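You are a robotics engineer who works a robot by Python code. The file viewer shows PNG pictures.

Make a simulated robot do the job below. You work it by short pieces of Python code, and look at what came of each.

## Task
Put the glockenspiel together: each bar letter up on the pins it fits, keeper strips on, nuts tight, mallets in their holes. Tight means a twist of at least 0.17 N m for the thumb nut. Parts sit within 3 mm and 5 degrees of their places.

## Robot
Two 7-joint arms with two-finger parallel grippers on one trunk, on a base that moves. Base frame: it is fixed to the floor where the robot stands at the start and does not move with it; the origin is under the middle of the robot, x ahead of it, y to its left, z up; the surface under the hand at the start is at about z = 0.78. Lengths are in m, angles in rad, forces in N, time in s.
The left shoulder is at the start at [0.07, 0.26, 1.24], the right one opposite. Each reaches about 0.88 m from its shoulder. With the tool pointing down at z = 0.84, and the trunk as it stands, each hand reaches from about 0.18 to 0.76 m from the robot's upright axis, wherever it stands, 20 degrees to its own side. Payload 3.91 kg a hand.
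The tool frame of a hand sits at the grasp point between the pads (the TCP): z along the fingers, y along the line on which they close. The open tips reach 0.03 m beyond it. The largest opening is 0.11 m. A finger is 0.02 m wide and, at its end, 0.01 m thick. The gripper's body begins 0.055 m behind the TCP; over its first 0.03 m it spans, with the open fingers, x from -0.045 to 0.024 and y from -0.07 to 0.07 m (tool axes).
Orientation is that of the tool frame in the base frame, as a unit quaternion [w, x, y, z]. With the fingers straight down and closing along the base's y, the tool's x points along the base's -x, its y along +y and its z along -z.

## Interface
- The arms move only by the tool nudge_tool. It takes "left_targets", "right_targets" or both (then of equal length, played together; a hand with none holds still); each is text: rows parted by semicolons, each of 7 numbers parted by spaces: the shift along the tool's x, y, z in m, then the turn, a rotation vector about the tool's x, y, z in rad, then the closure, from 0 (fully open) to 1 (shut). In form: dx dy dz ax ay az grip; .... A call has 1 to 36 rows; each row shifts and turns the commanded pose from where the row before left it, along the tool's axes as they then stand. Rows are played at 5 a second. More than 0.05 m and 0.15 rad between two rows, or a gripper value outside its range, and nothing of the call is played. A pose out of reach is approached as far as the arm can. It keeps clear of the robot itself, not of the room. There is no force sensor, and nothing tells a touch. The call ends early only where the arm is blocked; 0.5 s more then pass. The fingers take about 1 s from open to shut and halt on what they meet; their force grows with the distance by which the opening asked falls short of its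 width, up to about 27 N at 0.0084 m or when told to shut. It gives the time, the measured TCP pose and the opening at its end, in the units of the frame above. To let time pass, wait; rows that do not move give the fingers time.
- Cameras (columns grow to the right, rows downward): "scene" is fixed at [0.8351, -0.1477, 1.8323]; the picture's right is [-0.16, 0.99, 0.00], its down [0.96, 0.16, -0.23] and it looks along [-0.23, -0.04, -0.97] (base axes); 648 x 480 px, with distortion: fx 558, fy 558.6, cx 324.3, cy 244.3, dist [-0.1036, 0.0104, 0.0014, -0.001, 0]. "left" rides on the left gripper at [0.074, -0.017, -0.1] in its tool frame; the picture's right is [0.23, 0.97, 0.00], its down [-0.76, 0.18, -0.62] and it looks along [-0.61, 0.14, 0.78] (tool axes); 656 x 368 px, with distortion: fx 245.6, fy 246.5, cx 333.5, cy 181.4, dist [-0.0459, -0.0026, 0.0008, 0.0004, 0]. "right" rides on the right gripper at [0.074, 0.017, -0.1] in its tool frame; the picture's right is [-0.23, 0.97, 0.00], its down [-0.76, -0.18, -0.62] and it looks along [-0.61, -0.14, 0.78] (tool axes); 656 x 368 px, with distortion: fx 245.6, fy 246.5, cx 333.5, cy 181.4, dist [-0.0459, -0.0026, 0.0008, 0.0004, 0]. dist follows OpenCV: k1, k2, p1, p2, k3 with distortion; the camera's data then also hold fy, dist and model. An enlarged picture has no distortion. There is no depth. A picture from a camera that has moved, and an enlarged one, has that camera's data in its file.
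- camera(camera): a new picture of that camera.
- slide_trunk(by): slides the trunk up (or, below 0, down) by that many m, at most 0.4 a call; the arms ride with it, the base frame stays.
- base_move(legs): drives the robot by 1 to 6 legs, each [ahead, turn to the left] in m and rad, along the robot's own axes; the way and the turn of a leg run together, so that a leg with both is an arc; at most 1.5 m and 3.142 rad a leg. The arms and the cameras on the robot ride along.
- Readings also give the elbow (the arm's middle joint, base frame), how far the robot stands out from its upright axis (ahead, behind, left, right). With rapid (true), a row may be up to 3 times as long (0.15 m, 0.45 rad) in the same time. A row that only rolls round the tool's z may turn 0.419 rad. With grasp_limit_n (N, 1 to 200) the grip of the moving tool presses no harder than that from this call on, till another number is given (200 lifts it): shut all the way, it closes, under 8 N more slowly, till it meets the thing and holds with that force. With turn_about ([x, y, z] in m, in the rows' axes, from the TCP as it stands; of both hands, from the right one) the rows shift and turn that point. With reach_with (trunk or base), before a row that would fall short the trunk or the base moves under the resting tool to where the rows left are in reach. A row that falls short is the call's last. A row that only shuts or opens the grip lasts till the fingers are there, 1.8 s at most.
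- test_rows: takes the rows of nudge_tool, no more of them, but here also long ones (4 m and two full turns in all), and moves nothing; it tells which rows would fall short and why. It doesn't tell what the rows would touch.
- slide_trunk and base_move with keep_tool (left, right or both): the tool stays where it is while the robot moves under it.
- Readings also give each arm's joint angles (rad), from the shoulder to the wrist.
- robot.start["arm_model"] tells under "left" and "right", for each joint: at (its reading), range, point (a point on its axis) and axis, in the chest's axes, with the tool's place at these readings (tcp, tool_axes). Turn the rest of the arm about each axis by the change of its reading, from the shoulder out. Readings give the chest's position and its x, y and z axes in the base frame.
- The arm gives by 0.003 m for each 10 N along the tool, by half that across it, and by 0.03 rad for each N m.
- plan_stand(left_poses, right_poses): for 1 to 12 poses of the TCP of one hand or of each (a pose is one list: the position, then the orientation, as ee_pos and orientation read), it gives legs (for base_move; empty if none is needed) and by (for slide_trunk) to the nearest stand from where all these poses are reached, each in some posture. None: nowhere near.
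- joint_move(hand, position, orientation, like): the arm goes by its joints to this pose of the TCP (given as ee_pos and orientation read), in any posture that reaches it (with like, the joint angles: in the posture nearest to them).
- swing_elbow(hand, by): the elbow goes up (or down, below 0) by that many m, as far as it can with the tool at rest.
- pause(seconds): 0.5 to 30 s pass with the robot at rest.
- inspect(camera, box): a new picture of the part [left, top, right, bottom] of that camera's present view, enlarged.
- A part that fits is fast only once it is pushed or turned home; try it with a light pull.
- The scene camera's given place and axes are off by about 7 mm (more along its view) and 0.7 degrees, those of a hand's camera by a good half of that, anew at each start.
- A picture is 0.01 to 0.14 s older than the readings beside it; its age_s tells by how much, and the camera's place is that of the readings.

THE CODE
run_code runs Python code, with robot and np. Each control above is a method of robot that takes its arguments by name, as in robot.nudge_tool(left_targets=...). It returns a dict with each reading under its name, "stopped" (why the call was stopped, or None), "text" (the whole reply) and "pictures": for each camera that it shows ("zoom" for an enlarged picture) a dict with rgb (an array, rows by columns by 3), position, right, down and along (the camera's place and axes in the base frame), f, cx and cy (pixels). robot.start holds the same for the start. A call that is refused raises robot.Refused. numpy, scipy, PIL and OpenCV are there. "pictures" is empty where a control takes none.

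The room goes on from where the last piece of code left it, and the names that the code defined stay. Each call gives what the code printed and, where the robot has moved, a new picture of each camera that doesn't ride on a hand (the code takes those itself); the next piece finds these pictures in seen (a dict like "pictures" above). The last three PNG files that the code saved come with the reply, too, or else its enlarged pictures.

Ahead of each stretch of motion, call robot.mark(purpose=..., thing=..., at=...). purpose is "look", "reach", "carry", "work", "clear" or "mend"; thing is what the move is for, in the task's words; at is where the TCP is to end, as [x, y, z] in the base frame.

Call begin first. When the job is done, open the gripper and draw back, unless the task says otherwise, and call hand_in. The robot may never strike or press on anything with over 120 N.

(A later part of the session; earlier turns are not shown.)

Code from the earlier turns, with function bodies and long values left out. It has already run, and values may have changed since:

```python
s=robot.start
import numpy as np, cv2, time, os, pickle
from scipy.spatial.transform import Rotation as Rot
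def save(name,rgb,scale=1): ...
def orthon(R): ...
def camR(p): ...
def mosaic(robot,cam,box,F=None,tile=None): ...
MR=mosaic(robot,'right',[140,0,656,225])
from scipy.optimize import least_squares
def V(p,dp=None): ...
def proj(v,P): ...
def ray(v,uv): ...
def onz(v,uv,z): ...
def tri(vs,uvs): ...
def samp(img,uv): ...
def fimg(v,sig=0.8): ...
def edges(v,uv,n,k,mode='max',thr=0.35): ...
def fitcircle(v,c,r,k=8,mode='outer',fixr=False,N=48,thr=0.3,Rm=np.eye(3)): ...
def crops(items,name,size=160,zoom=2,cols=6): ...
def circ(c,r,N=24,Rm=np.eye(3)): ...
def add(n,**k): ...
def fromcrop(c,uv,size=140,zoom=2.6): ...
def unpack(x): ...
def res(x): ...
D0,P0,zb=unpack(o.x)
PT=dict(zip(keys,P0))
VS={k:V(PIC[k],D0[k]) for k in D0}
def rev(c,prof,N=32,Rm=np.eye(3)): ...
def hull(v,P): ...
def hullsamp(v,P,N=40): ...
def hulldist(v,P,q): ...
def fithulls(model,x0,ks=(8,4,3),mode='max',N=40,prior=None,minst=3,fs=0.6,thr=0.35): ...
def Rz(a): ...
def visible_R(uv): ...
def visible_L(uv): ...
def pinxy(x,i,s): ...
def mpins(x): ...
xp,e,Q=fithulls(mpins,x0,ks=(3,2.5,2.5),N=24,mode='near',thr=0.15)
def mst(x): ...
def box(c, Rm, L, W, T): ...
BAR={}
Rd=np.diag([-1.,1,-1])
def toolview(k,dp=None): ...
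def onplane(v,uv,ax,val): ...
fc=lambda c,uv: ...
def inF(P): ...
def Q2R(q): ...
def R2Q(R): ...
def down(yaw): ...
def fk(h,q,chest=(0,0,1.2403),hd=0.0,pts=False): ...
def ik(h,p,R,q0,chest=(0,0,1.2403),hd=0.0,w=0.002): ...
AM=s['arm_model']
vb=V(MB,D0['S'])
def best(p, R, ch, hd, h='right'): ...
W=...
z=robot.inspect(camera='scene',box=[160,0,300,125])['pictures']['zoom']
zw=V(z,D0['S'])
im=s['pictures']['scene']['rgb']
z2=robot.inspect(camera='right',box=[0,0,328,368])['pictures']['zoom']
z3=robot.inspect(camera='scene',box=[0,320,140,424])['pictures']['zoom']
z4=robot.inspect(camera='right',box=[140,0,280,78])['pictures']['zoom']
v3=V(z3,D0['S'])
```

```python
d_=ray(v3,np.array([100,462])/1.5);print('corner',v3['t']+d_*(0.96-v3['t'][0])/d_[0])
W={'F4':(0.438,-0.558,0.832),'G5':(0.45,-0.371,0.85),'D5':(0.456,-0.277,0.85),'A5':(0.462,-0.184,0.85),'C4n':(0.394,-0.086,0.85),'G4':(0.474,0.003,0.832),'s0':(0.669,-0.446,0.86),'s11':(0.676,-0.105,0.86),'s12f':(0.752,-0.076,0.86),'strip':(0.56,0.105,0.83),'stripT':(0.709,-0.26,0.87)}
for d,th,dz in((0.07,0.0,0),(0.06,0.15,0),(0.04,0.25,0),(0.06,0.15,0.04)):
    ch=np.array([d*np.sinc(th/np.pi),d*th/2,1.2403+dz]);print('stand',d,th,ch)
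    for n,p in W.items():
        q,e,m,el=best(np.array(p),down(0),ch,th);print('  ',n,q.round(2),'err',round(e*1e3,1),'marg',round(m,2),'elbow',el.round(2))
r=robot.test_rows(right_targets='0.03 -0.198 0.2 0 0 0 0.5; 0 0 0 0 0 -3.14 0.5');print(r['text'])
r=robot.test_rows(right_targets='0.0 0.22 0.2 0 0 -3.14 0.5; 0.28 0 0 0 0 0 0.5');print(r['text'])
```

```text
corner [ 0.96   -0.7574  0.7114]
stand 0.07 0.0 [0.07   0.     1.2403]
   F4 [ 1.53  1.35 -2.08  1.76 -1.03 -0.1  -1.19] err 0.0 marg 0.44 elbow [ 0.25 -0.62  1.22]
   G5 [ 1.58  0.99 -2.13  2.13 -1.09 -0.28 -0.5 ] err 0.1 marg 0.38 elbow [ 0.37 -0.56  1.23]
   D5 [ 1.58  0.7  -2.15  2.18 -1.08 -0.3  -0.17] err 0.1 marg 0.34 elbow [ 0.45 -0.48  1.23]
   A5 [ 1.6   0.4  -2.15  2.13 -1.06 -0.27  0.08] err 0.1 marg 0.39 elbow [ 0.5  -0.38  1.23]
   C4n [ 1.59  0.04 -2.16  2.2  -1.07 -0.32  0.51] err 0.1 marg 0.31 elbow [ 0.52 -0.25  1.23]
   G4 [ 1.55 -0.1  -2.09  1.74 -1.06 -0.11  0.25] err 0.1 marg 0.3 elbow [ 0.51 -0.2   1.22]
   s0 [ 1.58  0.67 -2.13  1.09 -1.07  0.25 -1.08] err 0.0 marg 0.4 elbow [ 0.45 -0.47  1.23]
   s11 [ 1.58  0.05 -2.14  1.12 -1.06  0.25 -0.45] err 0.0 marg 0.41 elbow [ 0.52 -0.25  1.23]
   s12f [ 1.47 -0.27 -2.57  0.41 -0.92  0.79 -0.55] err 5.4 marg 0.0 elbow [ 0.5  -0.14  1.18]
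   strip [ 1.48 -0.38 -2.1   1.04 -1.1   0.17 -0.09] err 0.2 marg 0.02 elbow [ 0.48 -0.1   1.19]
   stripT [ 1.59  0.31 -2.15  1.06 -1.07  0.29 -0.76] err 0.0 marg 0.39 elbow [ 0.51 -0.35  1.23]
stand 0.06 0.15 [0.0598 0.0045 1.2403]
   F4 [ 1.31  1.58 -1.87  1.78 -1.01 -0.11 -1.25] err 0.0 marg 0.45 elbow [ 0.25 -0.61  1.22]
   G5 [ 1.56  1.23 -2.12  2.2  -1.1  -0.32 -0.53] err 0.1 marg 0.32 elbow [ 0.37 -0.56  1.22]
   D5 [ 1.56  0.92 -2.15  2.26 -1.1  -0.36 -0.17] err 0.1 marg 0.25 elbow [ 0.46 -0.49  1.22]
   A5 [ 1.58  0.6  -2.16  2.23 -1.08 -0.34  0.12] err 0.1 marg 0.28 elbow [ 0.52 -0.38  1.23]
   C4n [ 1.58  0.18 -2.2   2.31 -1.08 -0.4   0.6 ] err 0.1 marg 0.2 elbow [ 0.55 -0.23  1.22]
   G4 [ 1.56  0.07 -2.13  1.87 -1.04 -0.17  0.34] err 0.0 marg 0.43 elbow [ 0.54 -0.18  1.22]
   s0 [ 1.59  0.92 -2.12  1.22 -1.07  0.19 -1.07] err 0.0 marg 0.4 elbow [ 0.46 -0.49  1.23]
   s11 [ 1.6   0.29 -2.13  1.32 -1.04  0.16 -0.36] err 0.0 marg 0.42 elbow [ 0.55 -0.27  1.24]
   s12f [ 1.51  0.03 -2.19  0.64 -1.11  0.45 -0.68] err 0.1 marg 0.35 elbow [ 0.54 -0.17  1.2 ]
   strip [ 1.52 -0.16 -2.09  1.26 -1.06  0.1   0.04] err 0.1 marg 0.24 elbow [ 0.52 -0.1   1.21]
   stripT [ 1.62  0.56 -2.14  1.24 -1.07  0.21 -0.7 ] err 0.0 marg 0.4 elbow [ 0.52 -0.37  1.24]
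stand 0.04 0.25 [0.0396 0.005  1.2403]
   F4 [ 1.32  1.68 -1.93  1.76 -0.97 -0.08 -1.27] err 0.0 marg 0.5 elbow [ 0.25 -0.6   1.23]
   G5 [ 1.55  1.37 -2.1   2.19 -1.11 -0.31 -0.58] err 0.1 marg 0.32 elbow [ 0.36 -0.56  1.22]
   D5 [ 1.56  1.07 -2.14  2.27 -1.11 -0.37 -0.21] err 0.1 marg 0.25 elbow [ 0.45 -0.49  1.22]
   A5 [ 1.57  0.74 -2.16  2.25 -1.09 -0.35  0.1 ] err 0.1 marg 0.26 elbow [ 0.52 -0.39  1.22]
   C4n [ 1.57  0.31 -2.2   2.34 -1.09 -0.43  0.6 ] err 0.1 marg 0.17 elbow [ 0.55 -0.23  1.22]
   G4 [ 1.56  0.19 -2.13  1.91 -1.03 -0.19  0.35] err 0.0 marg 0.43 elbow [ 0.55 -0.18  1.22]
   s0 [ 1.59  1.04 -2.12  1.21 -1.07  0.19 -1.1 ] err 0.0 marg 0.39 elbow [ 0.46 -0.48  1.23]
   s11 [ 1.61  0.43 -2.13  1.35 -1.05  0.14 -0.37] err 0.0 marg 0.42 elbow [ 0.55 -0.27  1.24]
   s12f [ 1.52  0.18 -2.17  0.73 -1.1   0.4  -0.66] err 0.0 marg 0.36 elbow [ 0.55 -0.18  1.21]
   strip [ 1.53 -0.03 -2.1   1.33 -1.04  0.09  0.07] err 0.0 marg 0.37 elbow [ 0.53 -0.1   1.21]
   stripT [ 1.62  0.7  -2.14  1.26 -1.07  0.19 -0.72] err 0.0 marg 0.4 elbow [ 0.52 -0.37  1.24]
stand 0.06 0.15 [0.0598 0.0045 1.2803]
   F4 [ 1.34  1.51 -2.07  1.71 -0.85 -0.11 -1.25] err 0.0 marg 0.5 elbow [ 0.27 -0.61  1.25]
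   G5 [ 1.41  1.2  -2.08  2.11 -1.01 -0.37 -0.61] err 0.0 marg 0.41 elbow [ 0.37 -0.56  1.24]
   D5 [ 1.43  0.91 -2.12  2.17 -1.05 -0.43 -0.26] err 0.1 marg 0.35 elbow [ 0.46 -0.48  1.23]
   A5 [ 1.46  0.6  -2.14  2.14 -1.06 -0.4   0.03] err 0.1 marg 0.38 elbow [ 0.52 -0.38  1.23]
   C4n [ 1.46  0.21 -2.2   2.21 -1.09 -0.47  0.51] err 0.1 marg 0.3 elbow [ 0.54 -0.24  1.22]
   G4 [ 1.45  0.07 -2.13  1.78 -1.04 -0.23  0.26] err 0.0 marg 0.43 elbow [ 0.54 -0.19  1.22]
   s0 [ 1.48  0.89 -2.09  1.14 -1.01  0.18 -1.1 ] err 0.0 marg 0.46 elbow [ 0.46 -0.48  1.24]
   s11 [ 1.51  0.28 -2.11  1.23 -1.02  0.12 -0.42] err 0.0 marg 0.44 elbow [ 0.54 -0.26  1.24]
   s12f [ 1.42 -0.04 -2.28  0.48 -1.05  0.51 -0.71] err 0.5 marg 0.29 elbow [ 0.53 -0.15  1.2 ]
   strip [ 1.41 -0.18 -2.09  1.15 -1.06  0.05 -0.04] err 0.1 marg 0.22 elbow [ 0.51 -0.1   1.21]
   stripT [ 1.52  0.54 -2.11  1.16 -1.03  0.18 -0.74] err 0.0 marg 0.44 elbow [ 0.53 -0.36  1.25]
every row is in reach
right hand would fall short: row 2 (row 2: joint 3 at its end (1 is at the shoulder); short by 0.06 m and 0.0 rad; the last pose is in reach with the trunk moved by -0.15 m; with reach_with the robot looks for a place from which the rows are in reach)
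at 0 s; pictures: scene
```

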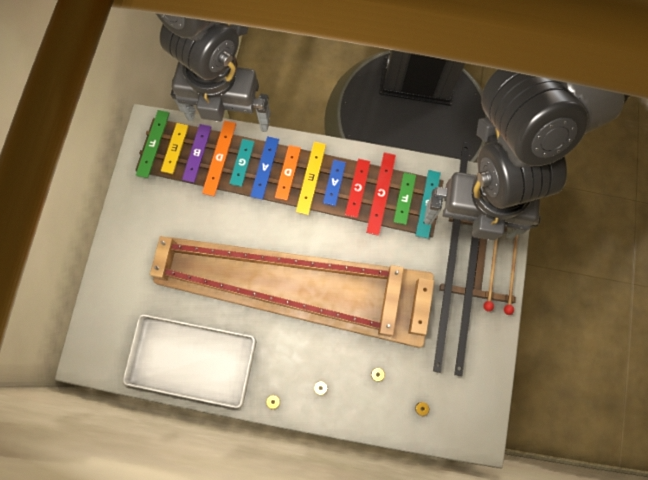

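```python
lib5='''
LOG=[]
def note_state(r,tag=''):
    global ST
    ST={k:v for k,v in r.items() if k not in('pictures','text')};LOG.append((tag,ST,{h:(CMD[h][0].copy(),CMD[h][1].copy()) for h in CMD}))
def gc(w): return float(np.clip(1-w/0.11,0,1))
def blend(pts,rad):
    pts=[np.array(p,float) for p in pts];out=[pts[0]]
    for i in range(1,len(pts)-1):
        a,b,c=pts[i-1:i+2];la=np.linalg.norm(a-b);lc=np.linalg.norm(c-b)
        r=rad[i-1] if hasattr(rad,'__len__') else rad
        ra,rc=(r if hasattr(r,'__len__') else (r,r))
        ra=min(ra,la*(0.98 if i==1 else 0.5));rc=min(rc,lc*(0.98 if i==len(pts)-2 else 0.5))
        p0=b+(a-b)/la*ra;p2=b+(c-b)/lc*rc
        out+=[(1-t)**2*p0+2*t*(1-t)*b+t*t*p2 for t in np.linspace(0,1,25)]
    out.append(pts[-1]);out=np.array(out)
    s=np.r_[0,np.cumsum(np.linalg.norm(np.diff(out,axis=0),axis=1))]
    ss=np.linspace(0,s[-1],600);return np.stack([np.interp(ss,s,out[:,k]) for k in range(3)],1),ss
def sm(x): x=np.clip(x,0,1);return x*x*(3-2*x)
def trap(x,e=0.2):
    x=np.clip(x,0,1);v=1/(1-e)
    return np.where(x<e,v*x*x/(2*e),np.where(x>1-e,1-v*(1-x)**2/(2*e),v*(x-e/2)))
def plan(p0,R0,g0,pts,R1=None,rv=None,g1=None,rad=0.04,vmax=0.22,acc=0.35,rs=(0.1,0.9),gs=(0.1,0.6),v0=0.02,v1=0.015,wmax=0.7):
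    """poses at 5 Hz along a rounded polyline; rv: turn as a rotation vector in base axes"""
    P,s=blend([p0]+list(pts),rad);L=s[-1];u=s/L
    if rv is None: rv=np.zeros(3) if R1 is None else Rot.from_matrix(R1@R0.T).as_rotvec()
    rv=np.array(rv,float);fr=trap((u-rs[0])/(rs[1]-rs[0]),0.1);dang=np.gradient(fr,s)*np.linalg.norm(rv)
    v=np.minimum(vmax,wmax/np.maximum(dang,1e-9));v[0]=min(v[0],v0);v[-1]=min(v[-1],v1);ds=s[1]
    T=np.gradient(P,s,axis=0);kap=np.linalg.norm(np.gradient(T,s,axis=0),axis=1);v=np.minimum(v,np.maximum(0.05,np.sqrt(1.5*acc/np.maximum(kap,1e-6))))
    for i in range(1,len(v)): v[i]=min(v[i],np.sqrt(v[i-1]**2+2*acc*ds))
    for i in range(len(v)-2,-1,-1): v[i]=min(v[i],np.sqrt(v[i+1]**2+2*acc*0.6*ds))
    t=np.r_[0,np.cumsum(ds/((v[1:]+v[:-1])/2))];n=int(np.ceil(t[-1]/0.2));out=[]
    g1=g0 if g1 is None else g1
    for tt in np.linspace(0,t[-1],n+1)[1:]:
        ui=np.interp(tt,t,u)
        out.append((np.array([np.interp(ui,u,P[:,k]) for k in range(3)]),Rot.from_rotvec(rv*np.interp(ui,u,fr)).as_matrix()@R0,g0+(g1-g0)*float(np.clip((ui-gs[0])/(gs[1]-gs[0]),0,1))))
    return out
def rows(h,seq):
    p,R=CMD[h][:2];o=[]
    for q,S,g in seq:
        o.append(' '.join('%.6f'%a for a in np.r_[R.T@(q-p),Rot.from_matrix(R.T@S).as_rotvec(),g]));p,R=q,S
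    return '; '.join(o)
def play(seq,h='right',test=True,tag='',**kw):
    for i in range(0,len(seq),36):
        part=seq[i:i+36];tx=rows(h,part)
        if test:
            t=robot.test_rows(**{h+'_targets':tx})['text']
            if 'every row is in reach' not in t: raise RuntimeError(t)
        r=robot.nudge_tool(**{h+'_targets':tx},**kw);CMD[h]=list(part[-1]);note_state(r,tag)
        if r['stopped']: print('STOPPED',r['text']);raise RuntimeError(r['stopped'])
    e=np.array(r[h+'_ee_pos'])-CMD[h][0];a=Rot.from_matrix(Q2R(r[h+'_orientation'])@CMD[h][1].T).as_rotvec()
    print('%s t=%.1f n=%d cmd'%(tag,r['time_s'],len(seq)),CMD[h][0],'read-cmd mm',(e*1e3).round(1),'mrad',(a*1e3).round(1),'w',r[h+'_grip_width'],'q',r[h+'_joint angles'],'elb',r[h+'_elbow'],'chest',r['chest position'])
    return r
def go(pts,h='right',**kw): return plan(*CMD[h],pts,**kw)
def then(seq,pts,**kw): return seq+plan(*seq[-1],pts,**kw)
def grip(seq,g,h='right'):
    p,R=(seq[-1] if seq else CMD[h])[:2];return seq+[(p,R,g)]
def mark(purpose,thing,at): robot.mark(purpose=purpose,thing=thing,at=[round(float(a),4) for a in at])
'''
open('lib5.py','w').write(lib5); exec(lib5)
CMD={'right':[np.array([0.4681,-0.3607,1.051]),down(np.pi),0.0],'left':[np.array([0.5892,0.0285,1.0918]),down(np.pi),0.0]}
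note_state(s,'start')
th=0.35
mark('reach','bar D (short)',Rz(th)@CMD['right'][0])
r=robot.base_move(legs=[[0.0,th]]);print(r['text'])
```

```text
time_s: 1.9
left_ee_pos: [0.544, 0.2301, 1.0898]
left_orientation: [0.001, -0.174, 0.985, 0.001]
left_grip_width: 0.1099
left_joint angles: [1.922, -0.065, -1.859, 1.094, -1.461, 0.452, 2.704]
left_elbow: [0.3294, 0.3392, 1.3588]
right_ee_pos: [0.5647, -0.1778, 1.0508]
right_orientation: [-0.001, -0.175, 0.985, 0.001]
right_grip_width: 0.1099
right_joint angles: [1.983, 0.897, -1.904, 1.998, -1.461, 0.227, 2.644]
right_elbow: [0.4757, -0.3982, 1.3332]
trunk travel left (down, up): [-0.75, 0.19]
robot x, y, heading: [0.0031, 0.0013, 0.355]
stands out: [0.641, 0.284, 0.323, 0.612]
chest position: [0.0008, 0.0007, 1.2397]
chest axes: [[0.9391, 0.3436, -0.0004], [-0.3436, 0.9391, -0.0006], [0.0002, 0.0007, 1.0]]
at 2 s; pictures: scene
```

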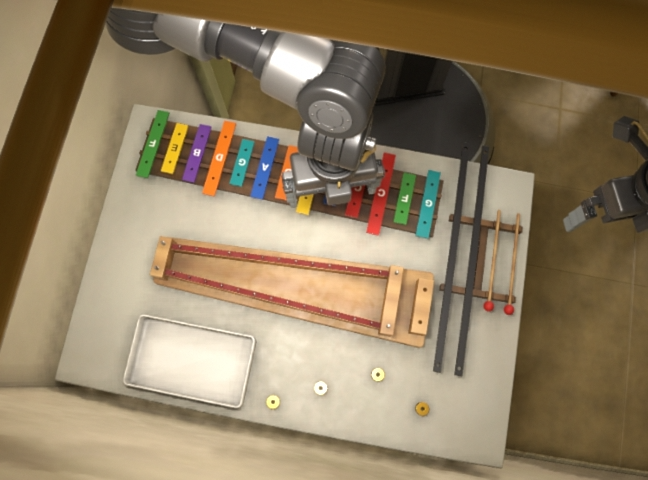

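```python
hd=0.3508
for h in CMD: CMD[h][0]=Rz(hd)@CMD[h][0]+[0.0005,0.0007,0];CMD[h][1]=Rz(hd)@CMD[h][1]
note_state(r,'turned');print(CMD)
MS2=mosaic(robot,'scene',[410,135,545,385])
MR2=mosaic(robot,'right',[40,0,656,225],tile=(130,73))
ML2=mosaic(robot,'left',[0,0,330,200],tile=(130,73))
save('a.png',MS2['rgb'],0.9);save('b.png',MR2['rgb'],0.5);save('c.png',ML2['rgb'],0.6)
for M,h in((MR2,'right'),(ML2,'left')): print((M['position']-CMD[h][0])@CMD[h][1])
```

```text
{'right': [array([ 0.564 , -0.1772,  1.051 ]), array([[-0.9391, -0.3436,  0.    ],
       [-0.3436,  0.9391,  0.    ],
       [ 0.    ,  0.    , -1.    ]]), 0.0], 'left': [array([0.544 , 0.2299, 1.0918]), array([[-0.9391, -0.3436,  0.    ],
       [-0.3436,  0.9391,  0.    ],
       [ 0.    ,  0.    , -1.    ]]), 0.0]}
[ 0.0726  0.0173 -0.099 ]
[ 0.0731 -0.0175 -0.1008]
at 2 s; pictures: a.png, b.png, c.png
```

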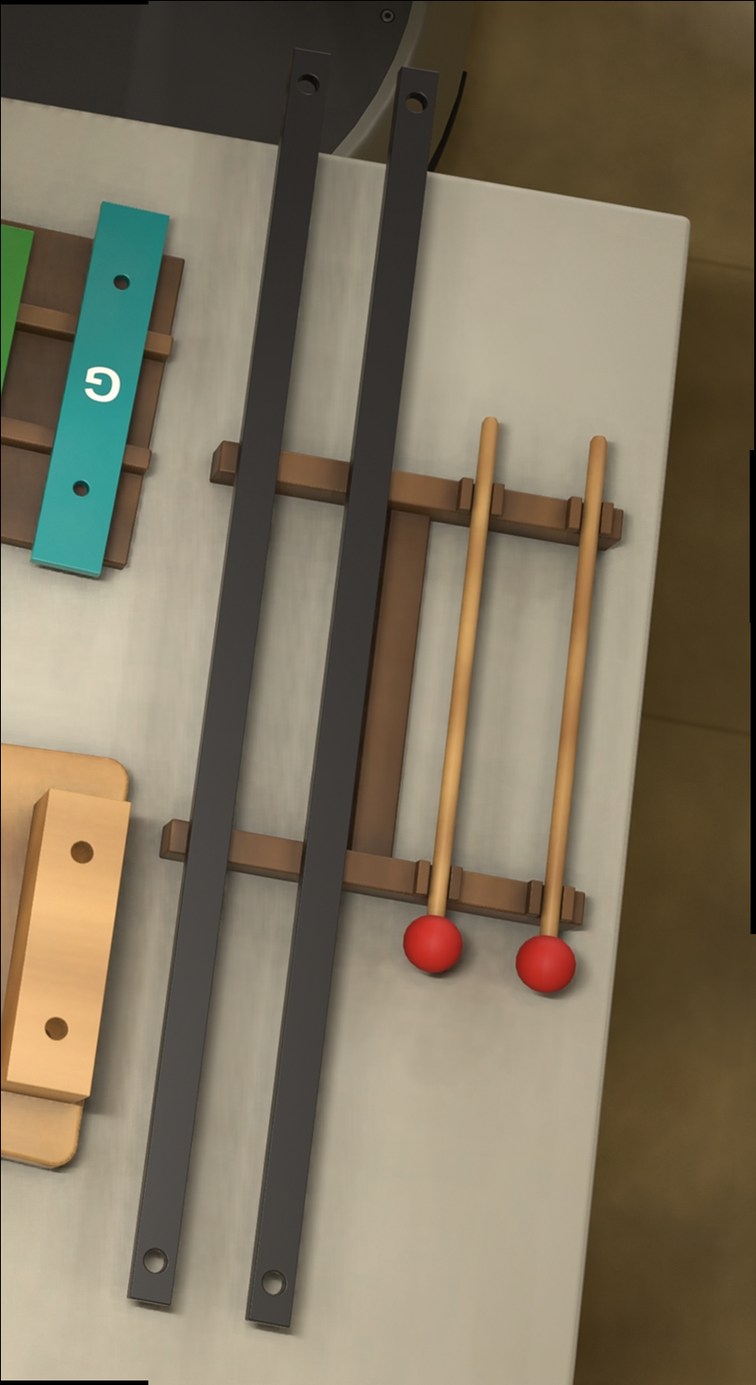

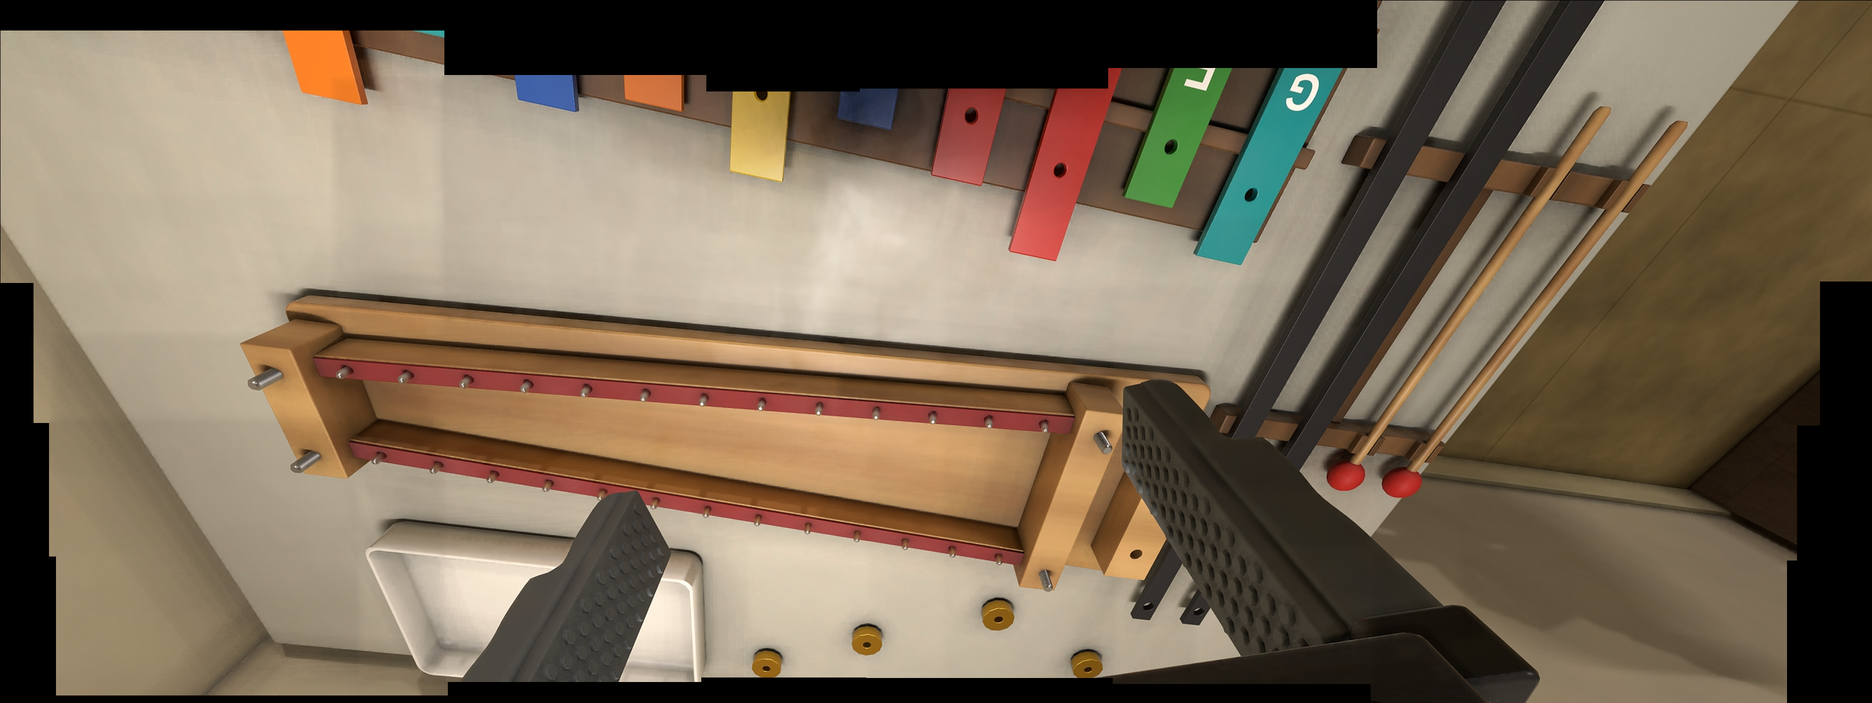

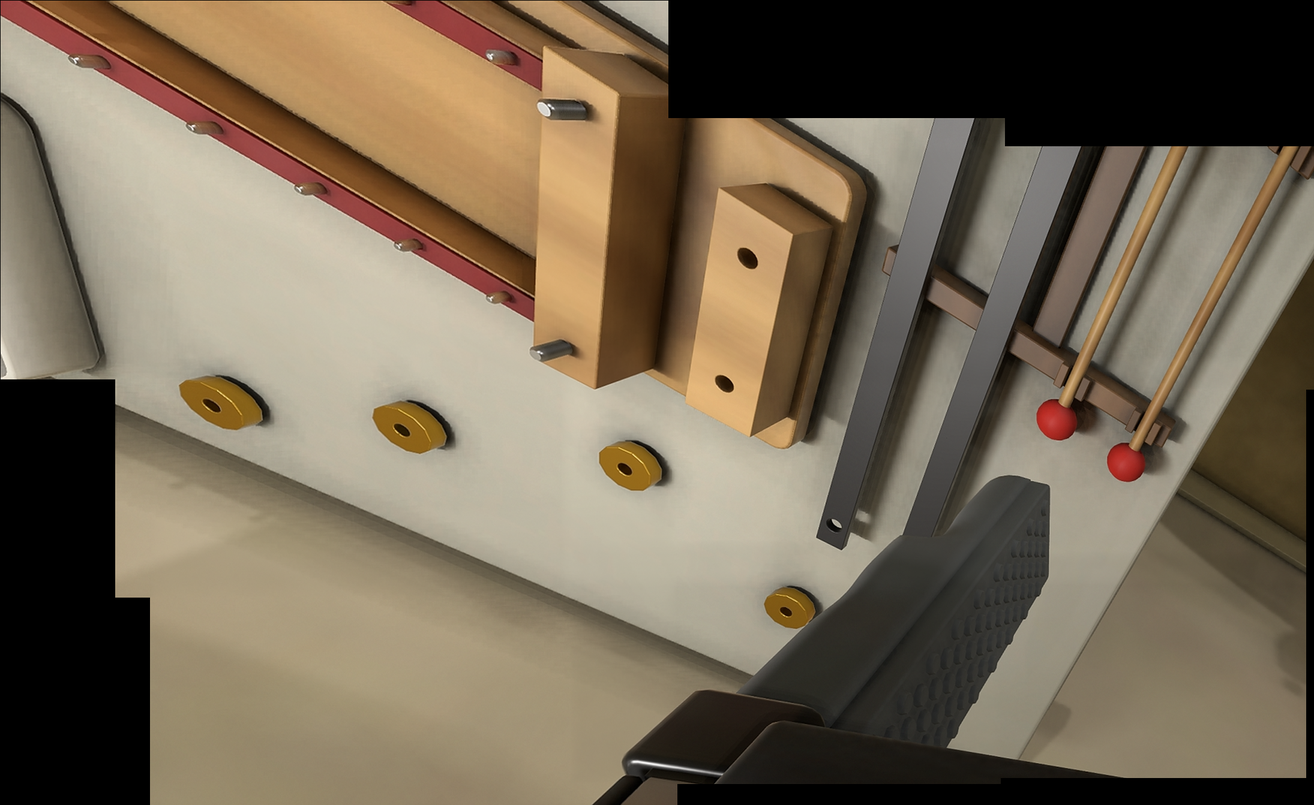

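```python
SC=31/30.906;C0=np.array([0.56,-0.26,0.82]);sc=lambda p:C0+(np.asarray(p)-C0)*SC
for k in VS: VS[k]['t']=sc(VS[k]['t'])
PT={n:sc(p) for n,p in PT.items()}
order=['A5','G5','F5','E5','D5','C5','B4','A4','G4','F4','E4','D4','C4']
for n in BAR:
    b=BAR[n];b['c']=sc(b['c']);b['i']=order.index(n);b['sp']=0.0508+0.0036*b['i'];b['yaw']=np.radians(-3.69);b['L']=b['sp']/0.57
F0=sc(np.r_[xp[:2]*1e-3,0.82934]);FY=xp[2]*1e-3;RF=Rz(FY)   # origin on the felt, between the middle pins
print(F0,FY,BAR['D5'])
def scene_view(p):
    v=V(p);v['R']=VS['S']['R'];v['t']=VS['S']['t'];return v
b=BAR['D5'];tgt=b['c']+[0,0,0.055]
mark('reach','bar D (short)',tgt)
seq=go([tgt+[0,0,0.06],tgt],rv=[0,0,(2*np.pi+b['yaw'])-(np.pi+hd)],g1=gc(0.036),rad=0.06,rs=(0.0,0.93),gs=(0.2,0.8),wmax=0.72)
print(len(seq));r=play(seq,tag='hoverD5')
H1=mosaic(robot,'right',[0,0,656,250],tile=(164,92));save('a.png',H1['rgb'],0.55)
```

```text
[ 0.6733 -0.2598  0.8294] -0.02102879077207517 {'c': array([ 0.4557, -0.2775,  0.8042]), 'yaw': np.float64(-0.06440264939859076), 'sp': 0.0652, 'L': 0.1143859649122807, 'i': 4}
22
hoverD5 t=6.8 n=22 cmd [ 0.4557 -0.2775  0.8592] read-cmd mm [-1.1 -0.8 -0.6] mrad [-2.1 -1.9 -1.6] w 0.0358 q [1.58, 1.197, -2.121, 2.227, -1.126, -0.319, -0.197] elb [0.4251, -0.4849, 1.2323] chest [0.0, -0.0006, 1.2432]
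at 7 s; pictures: scene, a.png
```

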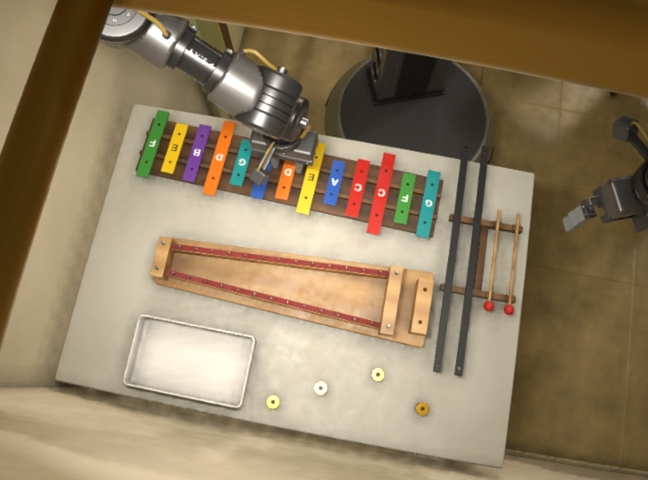

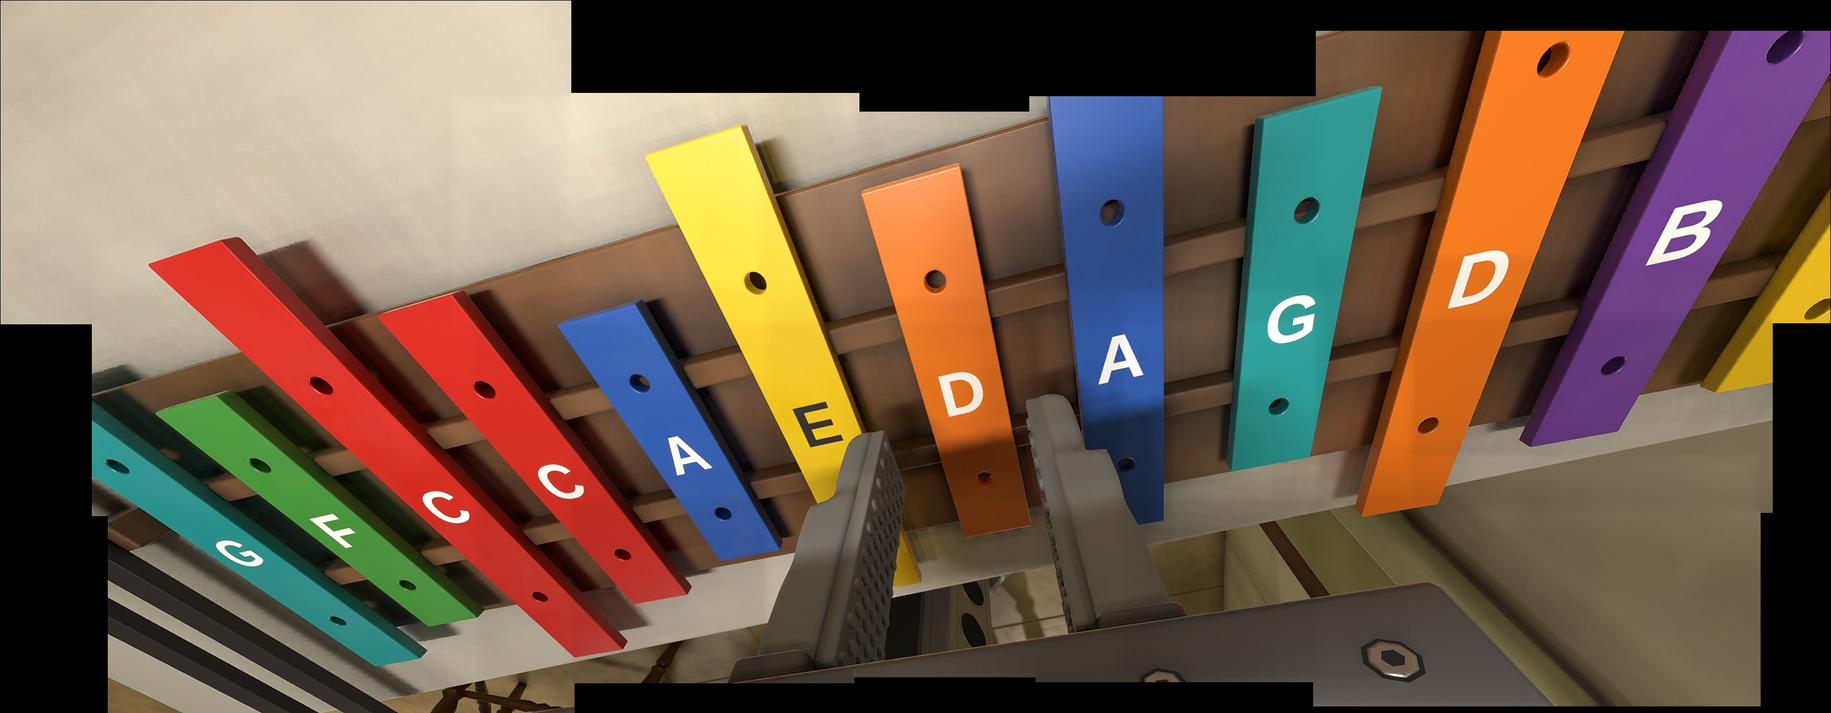

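```python
lib6='''
def moved(v,x,c=None):
    """camera moved by x (mm, mrad) in world axes, turning about c"""
    w=dict(v);dR=Rot.from_rotvec(np.array(x[3:6])*1e-3).as_matrix();c=v['t'] if c is None else c
    w['R']=dR@v['R'];w['t']=c+dR@(v['t']-c)+np.array(x[:3])*1e-3;return w
def gradm(v,sig=1.5):
    if 'gm' not in v:
        f=cv2.GaussianBlur(v['rgb'].astype(np.float32),(0,0),sig)
        gx=cv2.Sobel(f,cv2.CV_32F,1,0)/8;gy=cv2.Sobel(f,cv2.CV_32F,0,1)/8
        bad=cv2.dilate((v['rgb'].sum(-1)==0).astype(np.uint8),np.ones((9,9),np.uint8))>0;gx[bad]=0;gy[bad]=0
        v['gm']=(gx,gy)
    return v['gm']
def scoremap(v,P,K,step=1,cap=8,N=36):
    gx,gy=gradm(v);uv,n=hullsamp(v,P,N);d=np.arange(-K,K+1,step);H,W=gx.shape[:2];S=np.zeros((len(d),len(d)))
    for p,nn in zip(uv,n):
        xs=np.clip(np.round(p[0]+d).astype(int),0,W-1);ys=np.clip(np.round(p[1]+d).astype(int),0,H-1)
        a=gx[np.ix_(ys,xs)];b=gy[np.ix_(ys,xs)]
        gn=np.linalg.norm(a*nn[0]+b*nn[1],axis=-1);gt=np.linalg.norm(-a*nn[1]+b*nn[0],axis=-1)
        S+=np.clip(gn-gt,0,cap)
    return S/N/cap,d
def coarse(v,P,K):
    S,d=scoremap(v,P,K);S=cv2.GaussianBlur(S,(0,0),0.8);j,i=np.unravel_index(S.argmax(),S.shape);return np.array([d[i],d[j]],float),S.max()
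def inview(v,P,occ=(),m=3):
    Q=(P-v['t'])@v['R']
    if Q[:,2].min()<0.02: return False
    uv=proj(v,P);H,W=v['rgb'].shape[:2]
    if uv.min()<m or uv[:,0].max()>W-m or uv[:,1].max()>H-m: return False
    if (v['rgb'][uv[:,1].astype(int),uv[:,0].astype(int)].sum(-1)==0).any(): return False
    return not any((hulldist(v,O,uv)<m).any() for O in occ)
def locate(v,shapes,K=30,mode='near',sig=(3,3,3,6,6,6),c=None,ks=(4,3),minsc=0.35,verbose=True):
    fimg(v);gradm(v);c=np.mean([P.mean(0) for P in shapes],0) if c is None else c;sig=np.array(sig,float)
    cen=np.array([P.mean(0) for P in shapes]);x=np.zeros(6)
    for KK in((K,8) if K>8 else (K,)):
        w=moved(v,x,c);m=[coarse(w,P,KK) for P in shapes];ok=np.array([a[1]>minsc for a in m]);q=proj(w,cen)+np.array([a[0] for a in m])
        for fs in(10,3,1.5):
            o=least_squares(lambda x:np.r_[(proj(moved(v,x,c),cen)-q)[ok].ravel(),x/sig],x,loss='cauchy',f_scale=fs);x=o.x
    good=ok&(np.linalg.norm(proj(moved(v,x,c),cen)-q,axis=1)<3.5);sh=[P for P,g in zip(shapes,good) if g]
    def model(x):
        w=moved(v,x,c);return [(w,P) for P in sh]
    x,e,Q=fithulls(model,x,ks=ks,mode=mode,N=32,prior=lambda x:x/sig*0.3,thr=0.3)
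    if verbose: print('  located with %d/%d shapes, rms %.2f px, dx'%(len(sh),len(shapes),e),x.round(2))
    w=moved(v,x,c);w['used']=sh;return w
def overlay(v,shapes,name,scale=0.5,box=None,N=24):
    im=v['rgb'].copy()
    for P in shapes:
        uv,n=hullsamp(v,P,N);L=np.linalg.norm(np.diff(uv,axis=0),axis=1).sum()
        for p in hullsamp(v,P,int(max(16,L/10)))[0]:
            if abs(p).max()<1e4: cv2.circle(im,(int(round(p[0]*16)),int(round(p[1]*16))),20,(0,255,255),-1,cv2.LINE_AA,4)
    if box is not None:
        l,t,r,b=[int(a) for a in box];im=im[max(t,0):b,max(l,0):r]
    save(name,im,scale)
def barholes(b):
    R=b.get('R',Rz(b['yaw']));return [circ(b['c']+R@[s*b['sp']/2,0,0],0.00295,32,R) for s in(-1,1)]
def barbox(b,T=0.005):
    return box(b['c'],b.get('R',Rz(b['yaw'])),b['L'],0.025,T)
PINP=[(0.00195,0),(0.00195,0.0075),(0.0009,0.0092)]
def pinpos(i,s): return F0+RF@[s*(0.0254+0.0018*i),(i-6)*0.031,0]
def pin(i,s,z0=0): return rev(pinpos(i,s),[(0.00195,z0)]+PINP[1:],24)
STUD={'Ln':(-0.04868,0.215),'Lf':(0.04868,0.215),'Rn':(-0.02372,-0.215),'Rf':(0.02372,-0.215)}
def studpos(n): return F0+RF@np.r_[STUD[n],0.0114]
def stud(n,z0=0): return rev(studpos(n),[(0.00295,z0),(0.00295,0.0144),(0.002,0.0154)],24)
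def mholepos(j): return F0+RF@[(-0.03,0.03)[j],0.2718,0.0048]
def mhole(j): return circ(mholepos(j),0.00383,32)
def fingers(p,R,w):
    o=[]
    for s in(-1,1):
        o.append(np.array([[x,s*(w/2+y),z] for x in(-.0115,.0115) for y,z in((-.001,.031),(.011,.031),(.011,.003),(-.001,-.06),(.02,-.06),(.017,.0))])@R.T+p)
    o.append(np.array([[x,y,z] for x in(-.045,.025) for y in(-.075,.075) for z in(-.053,-.075)])@R.T+p)
    return o
'''
open('lib6.py','w').write(lib6); exec(lib6)
HE={'right':(np.array([0.0735,0.017,-0.0995]),Rd.T@camR(MR)@Rot.from_rotvec(D0['R'][3:]).as_matrix())}
HE['right']=(HE['right'][0]+Rd.T@camR(MR)@D0['R'][:3],HE['right'][1])
def hview(M,pose,h='right'):
    v=V(M);v['t']=pose[0]+pose[1]@HE[h][0];v['R']=pose[1]@HE[h][1];return v
v=hview(H1,CMD['right']);occ=fingers(*CMD['right'][:2],0.036)
sh=[P for b in BAR.values() for P in barholes(b) if inview(v,P,occ)]
vH1=locate(v,sh,K=45,mode='outer');overlay(vH1,vH1['used']+[barbox(BAR['D5'])],'a.png',0.55)
pR2=(np.array([0.564,-0.1772,1.051]),down(np.pi+hd))
v=hview(MR2,pR2);occ=fingers(*pR2,0.11)
sh=[P for P in [P for b in BAR.values() for P in barholes(b)]+[pin(i,s_) for i in range(13) for s_ in(-1,1)]+[stud(n) for n in STUD]+[mhole(0),mhole(1)] if inview(v,P,occ)]
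vR2=locate(v,sh,K=20);overlay(vR2,vR2['used'],'b.png',0.5)
```

```text
located with 20/20 shapes, rms 0.57 px, dx [-5.26  2.75  0.66 -2.09 -1.03 -1.21]
  located with 32/32 shapes, rms 0.40 px, dx [ 0.86  0.84  0.53 -0.95  1.24  0.44]
at 7 s; pictures: a.png, b.png
```

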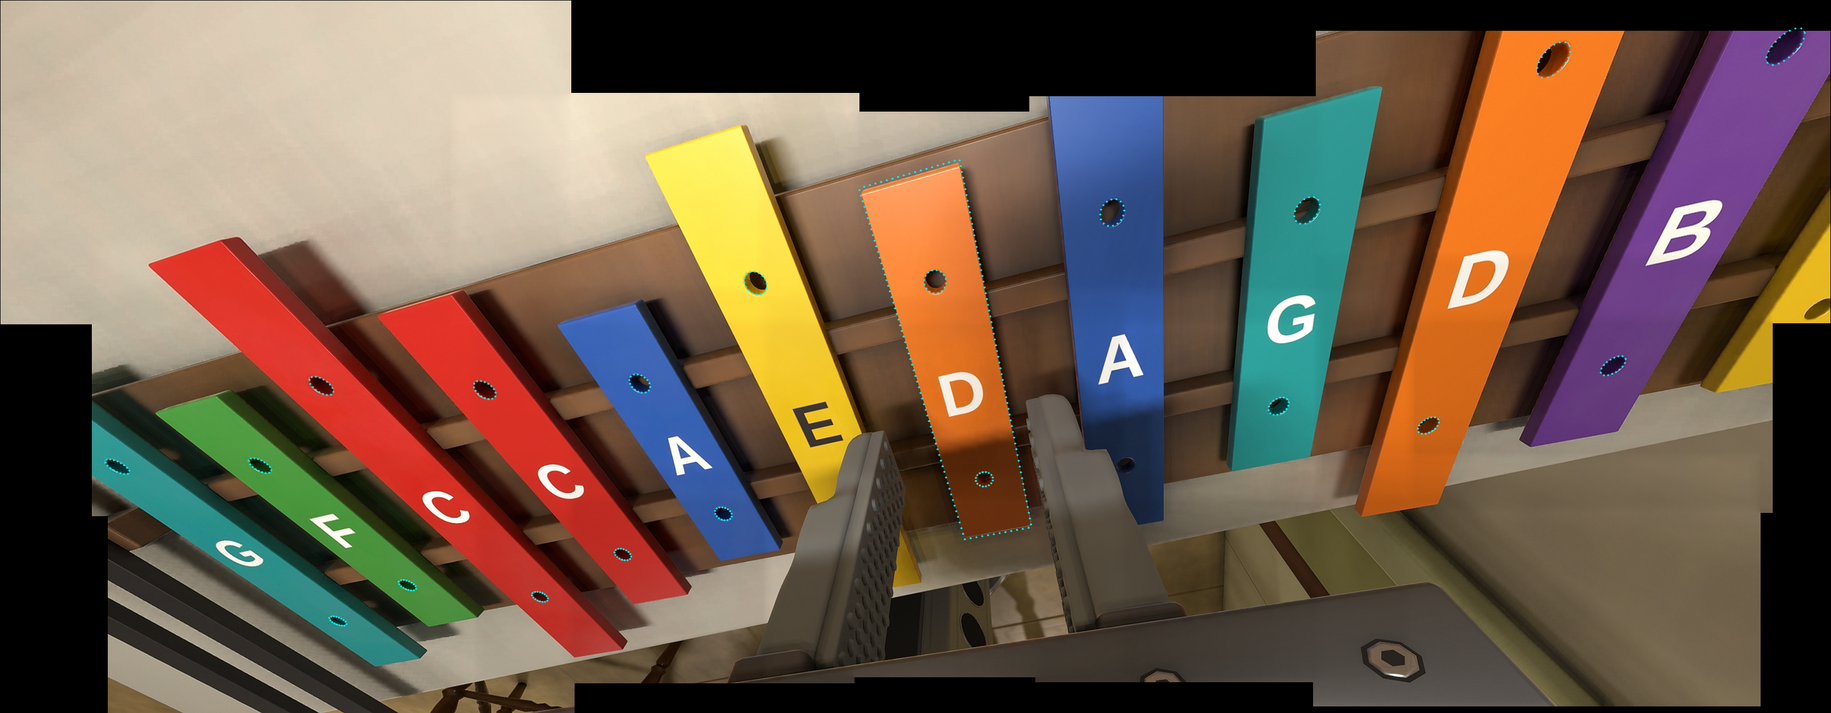

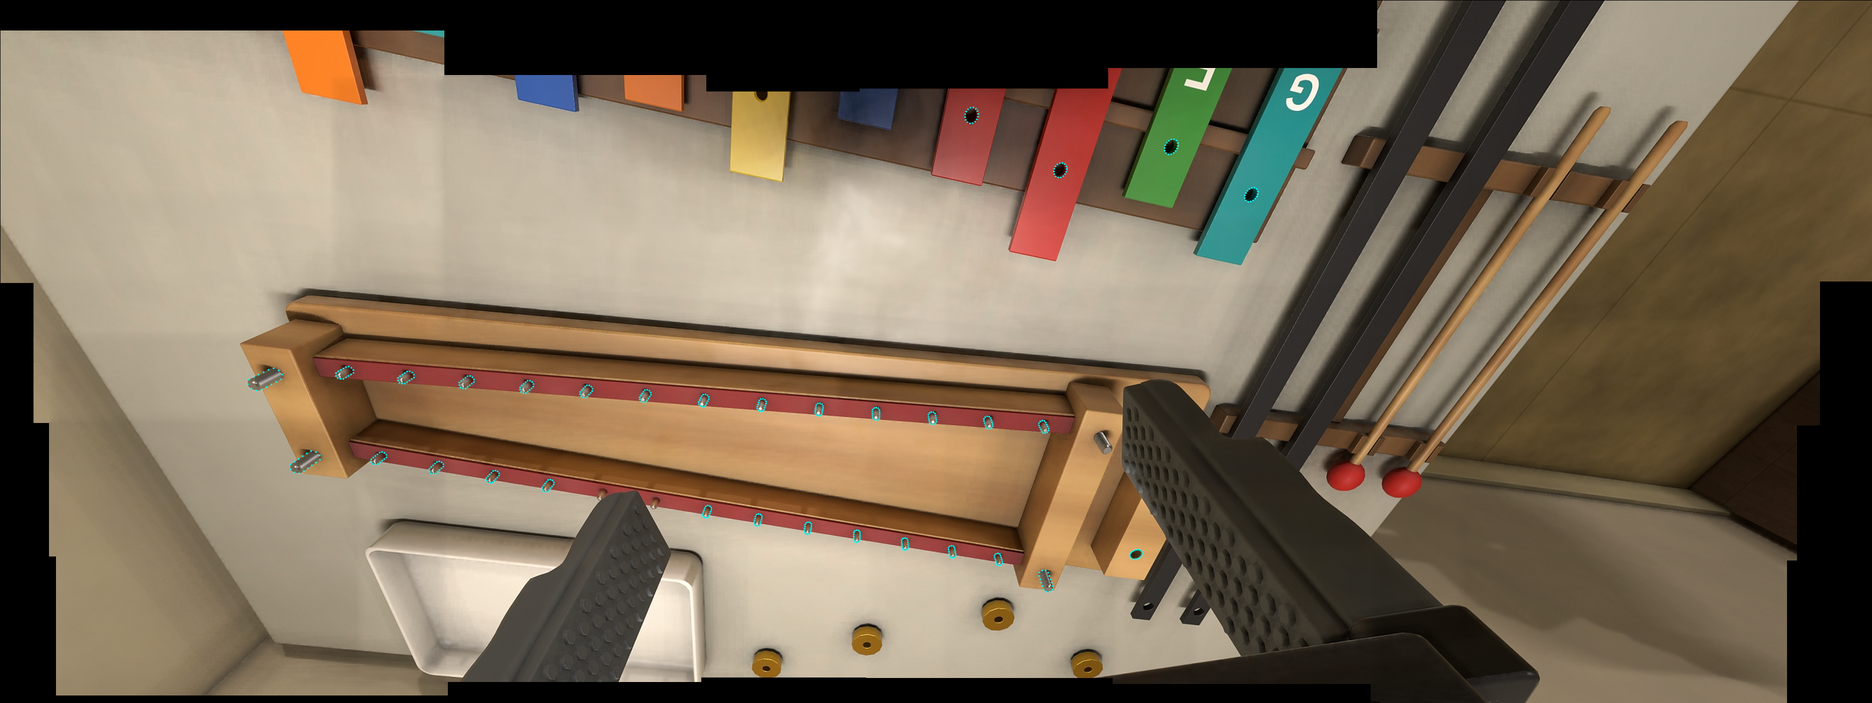

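```python
zf=robot.inspect(camera='right',box=[290,120,430,199])['pictures']['zoom'];save('a.png',np.clip(255*(zf['rgb']/255.)**0.7,0,255),2.4)
it=[(VS['R'],u,None) for u in list(fc((400,810),[(424,87),(547,312)]))+list(fc((1210,640),[(142,143),(135,440)]))]
crops(it,'b.png',size=60,zoom=6,cols=4);print([np.round(u[1]-30) for u in it])
```

```text
[array([ 680., 1138.]), array([ 762., 1288.]), array([1842.,  892.]), array([1837., 1090.])]
at 7 s; pictures: a.png, b.png
```

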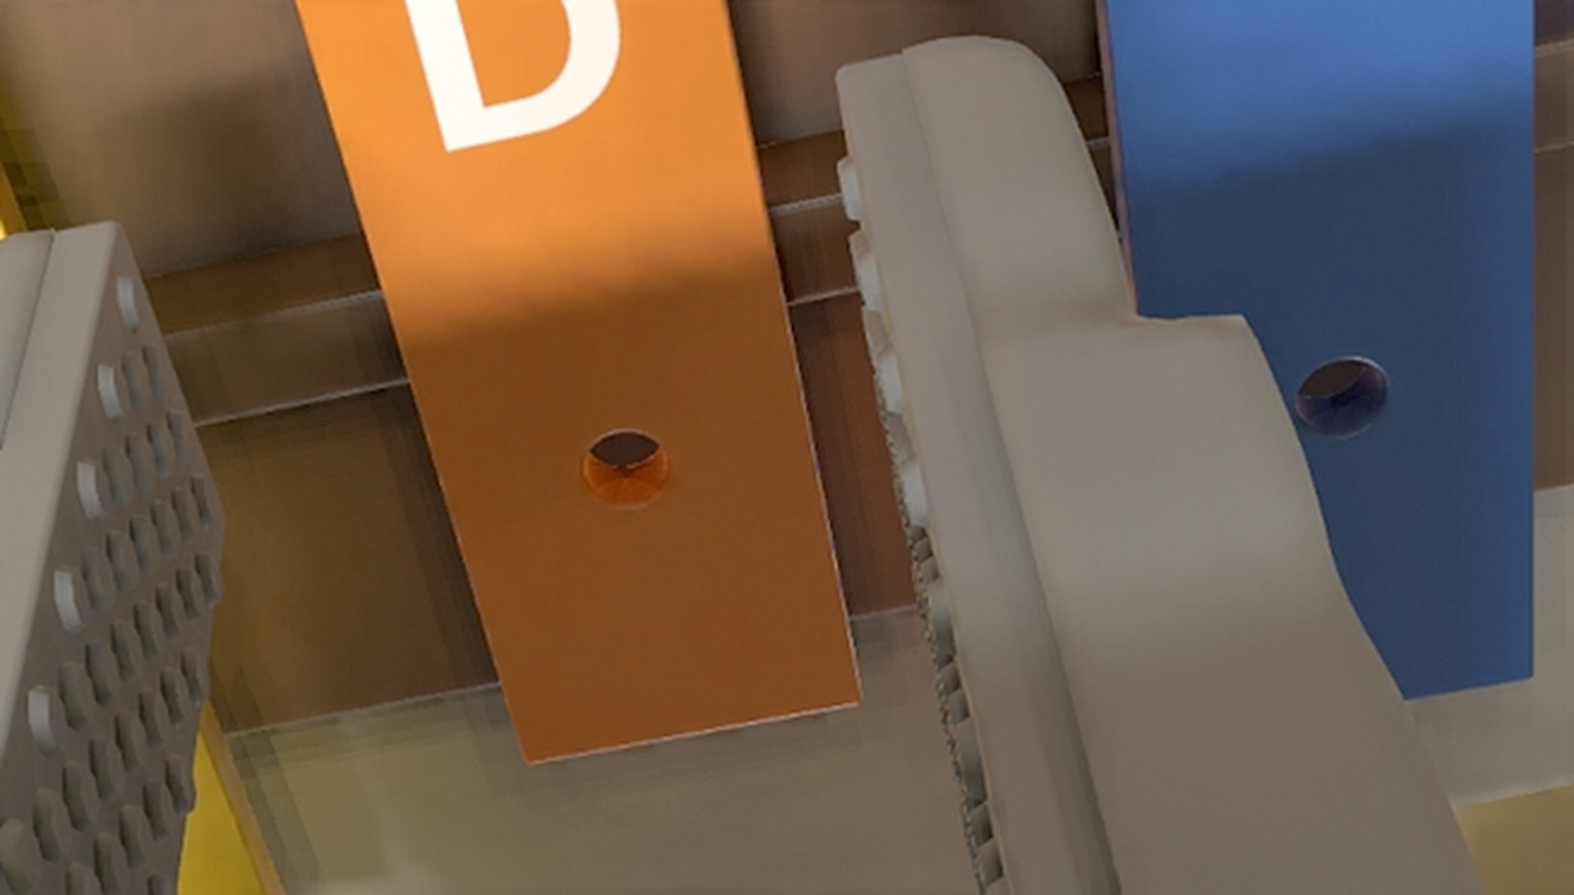

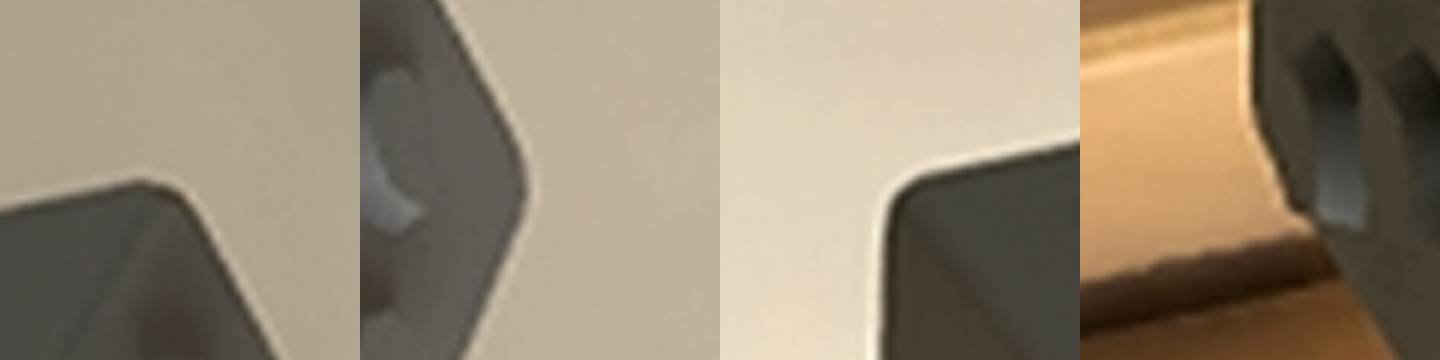

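```python
FO=[(MR,0.1099,-1,1,(708.7,1167.2)),(MR,0.1099,-1,-1,(791,1318.8)),(MR,0.1099,1,1,(1870,923)),(MR,0.1099,1,-1,(1865.3,1108.7))]
FO+=[(zf,0.0358,sy,sx,(np.array(u)+.5)/2.4-.5) for sy,sx,u in((-1,1,(119,221)),(-1,-1,(227,522)),(1,1,(834,67)))]
CAL=[('start',VS['R'],(np.array([0.4681,-0.3607,1.051]),down(np.pi))),('turned',vR2,pR2),('hD5',vH1,tuple(CMD['right'][:2]))]
R00=Rd.T@camR(MR)
def calib(verbose=True):
    def un(x): return x[:3]*1e-3,R00@Rot.from_rotvec(x[3:6]*1e-3).as_matrix(),x[6]*1e-3,x[7]*1e-3,x[8:11]*1e-3,Rot.from_rotvec(x[11:14]*1e-3).as_matrix()
    def f(x,show=False):
        t,R,hw,yo,tm,Rm=un(x);r=[]
        for M,w,sy,sx,u in FO:
            r+=list((proj(dict(R=R,t=t,f=M['f'],cx=M['cx'],cy=M['cy']),[sx*hw,sy*(w/2+yo),0.03])-u)/1.0)
        if show: print('finger px',np.round(r,1))
        for n,v,(p,Rt) in CAL:
            Rtm=v['R']@R.T;ptm=v['t']-Rtm@t   # tool in map
            e=(C0+tm+Rm@(ptm-C0)-p)*1e3;a=Rot.from_matrix(Rm@Rtm@Rt.T).as_rotvec()*1e3
            if show: print(n,e.round(2),a.round(1))
            r+=list(e/0.6)+list(a/2)
        return np.r_[r,x[11:14]/[2,2,4],x[3:6]/8]
    o=least_squares(f,np.r_[74,17,-100,0,0,0,10,0.5,np.zeros(6)]);
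    if verbose: f(o.x,True);print(o.x.round(2))
    return un(o.x)
t_,R_,hw,yo,tm,Rm=calib()
HE['right']=(t_,R_)
```

```text
finger px [-0.   1.2  0.1 -0.1 -0.4 -0.8  0.3  1.1  0.  -0.6 -0.3 -1.5  0.3  0.3]
start [-0.13 -0.1  -0.58] [-0.  -0.6  0. ]
turned [0.08 0.27 0.22] [-0.6  0.4  0.5]
hD5 [ 0.05 -0.17  0.36] [-0.5  0.2 -1.2]
[ 72.43  15.9  -95.18  -4.42  -1.45  -0.62   9.62   0.66   2.47  -1.    -2.65   0.73   0.33   2.48]
at 7 s; pictures: none, as the robot has not moved
```

```python
lib7='''
def tool_in_map(v,h='right'):
    R=v['R']@HE[h][1].T;return v['t']-R@HE[h][0],R
def to_base(p,R): return C0+tm+Rm@(np.asarray(p)-C0),Rm@R
def to_map(p,R): return C0+Rm.T@(np.asarray(p)-C0-tm),Rm.T@R
def fithulls2(model,x0,occ,ks=(8,4,3),modes=None,Ns=None,prior=None,minst=2.5,fs=0.6,thr=0.3):
    x=np.array(x0,float)
    for k in ks:
        Q=[]
        for j,(v,P) in enumerate(model(x)):
            uv,n=hullsamp(v,P,Ns[j] if Ns else 40);off,st=edges(v,uv,n,k,modes[j] if modes else 'near',thr);ok=st>minst
            for O in occ.get(id(v),[]): ok&=hulldist(v,O,uv)>k
            Q.append((uv+off[:,None]*n)[ok])
        def f(x):
            return np.concatenate([hulldist(v,P,q) for (v,P),q in zip(model(x),Q) if len(q)]+([prior(x)] if prior else []))
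        o=least_squares(f,x,loss='cauchy',f_scale=fs,max_nfev=40);x=o.x
    return x,float(np.median(abs(o.fun))*1.48),Q
'''
open('lib7.py','w').write(lib7); exec(lib7)
occ={id(vH1):fingers(*tool_in_map(vH1),0.036)}
for n in('F5','C4','C5','A5','D5','G5'):
    b=BAR[n];mb=lambda x:[(vH1,box(b['c']+Rz(b['yaw'])@[x[3]*1e-3,x[4]*1e-3,0],Rz(b['yaw']),x[0]*1e-3,x[1]*1e-3,x[2]*1e-3))]
    x,e,Q=fithulls2(mb,[b['L']*1e3-1,25,5,0,0],occ,ks=(8,5,3),modes=['max'],Ns=[300]);print(n,b['i'],x.round(2),round(e,2))
print(tool_in_map(vH1)[0]-BAR['D5']['c'])
```

```text
F5 2 [103.68  24.92   4.68   0.1    0.05] 0.14
C4 12 [166.04  26.84   3.15   0.06  -0.9 ] 0.23
C5 5 [119.84  24.71   4.86   0.13   0.11] 0.14
A5 0 [91.5  24.35  5.35 -0.29  0.18] 0.24
D5 4 [113.    24.72   6.49  -0.02  -0.01] 0.31
G5 1 [96.55 24.57  5.04 -0.71 -0.05] 0.31
[-0.0025  0.0011  0.058 ]
at 7 s; pictures: none, as the robot has not moved
```

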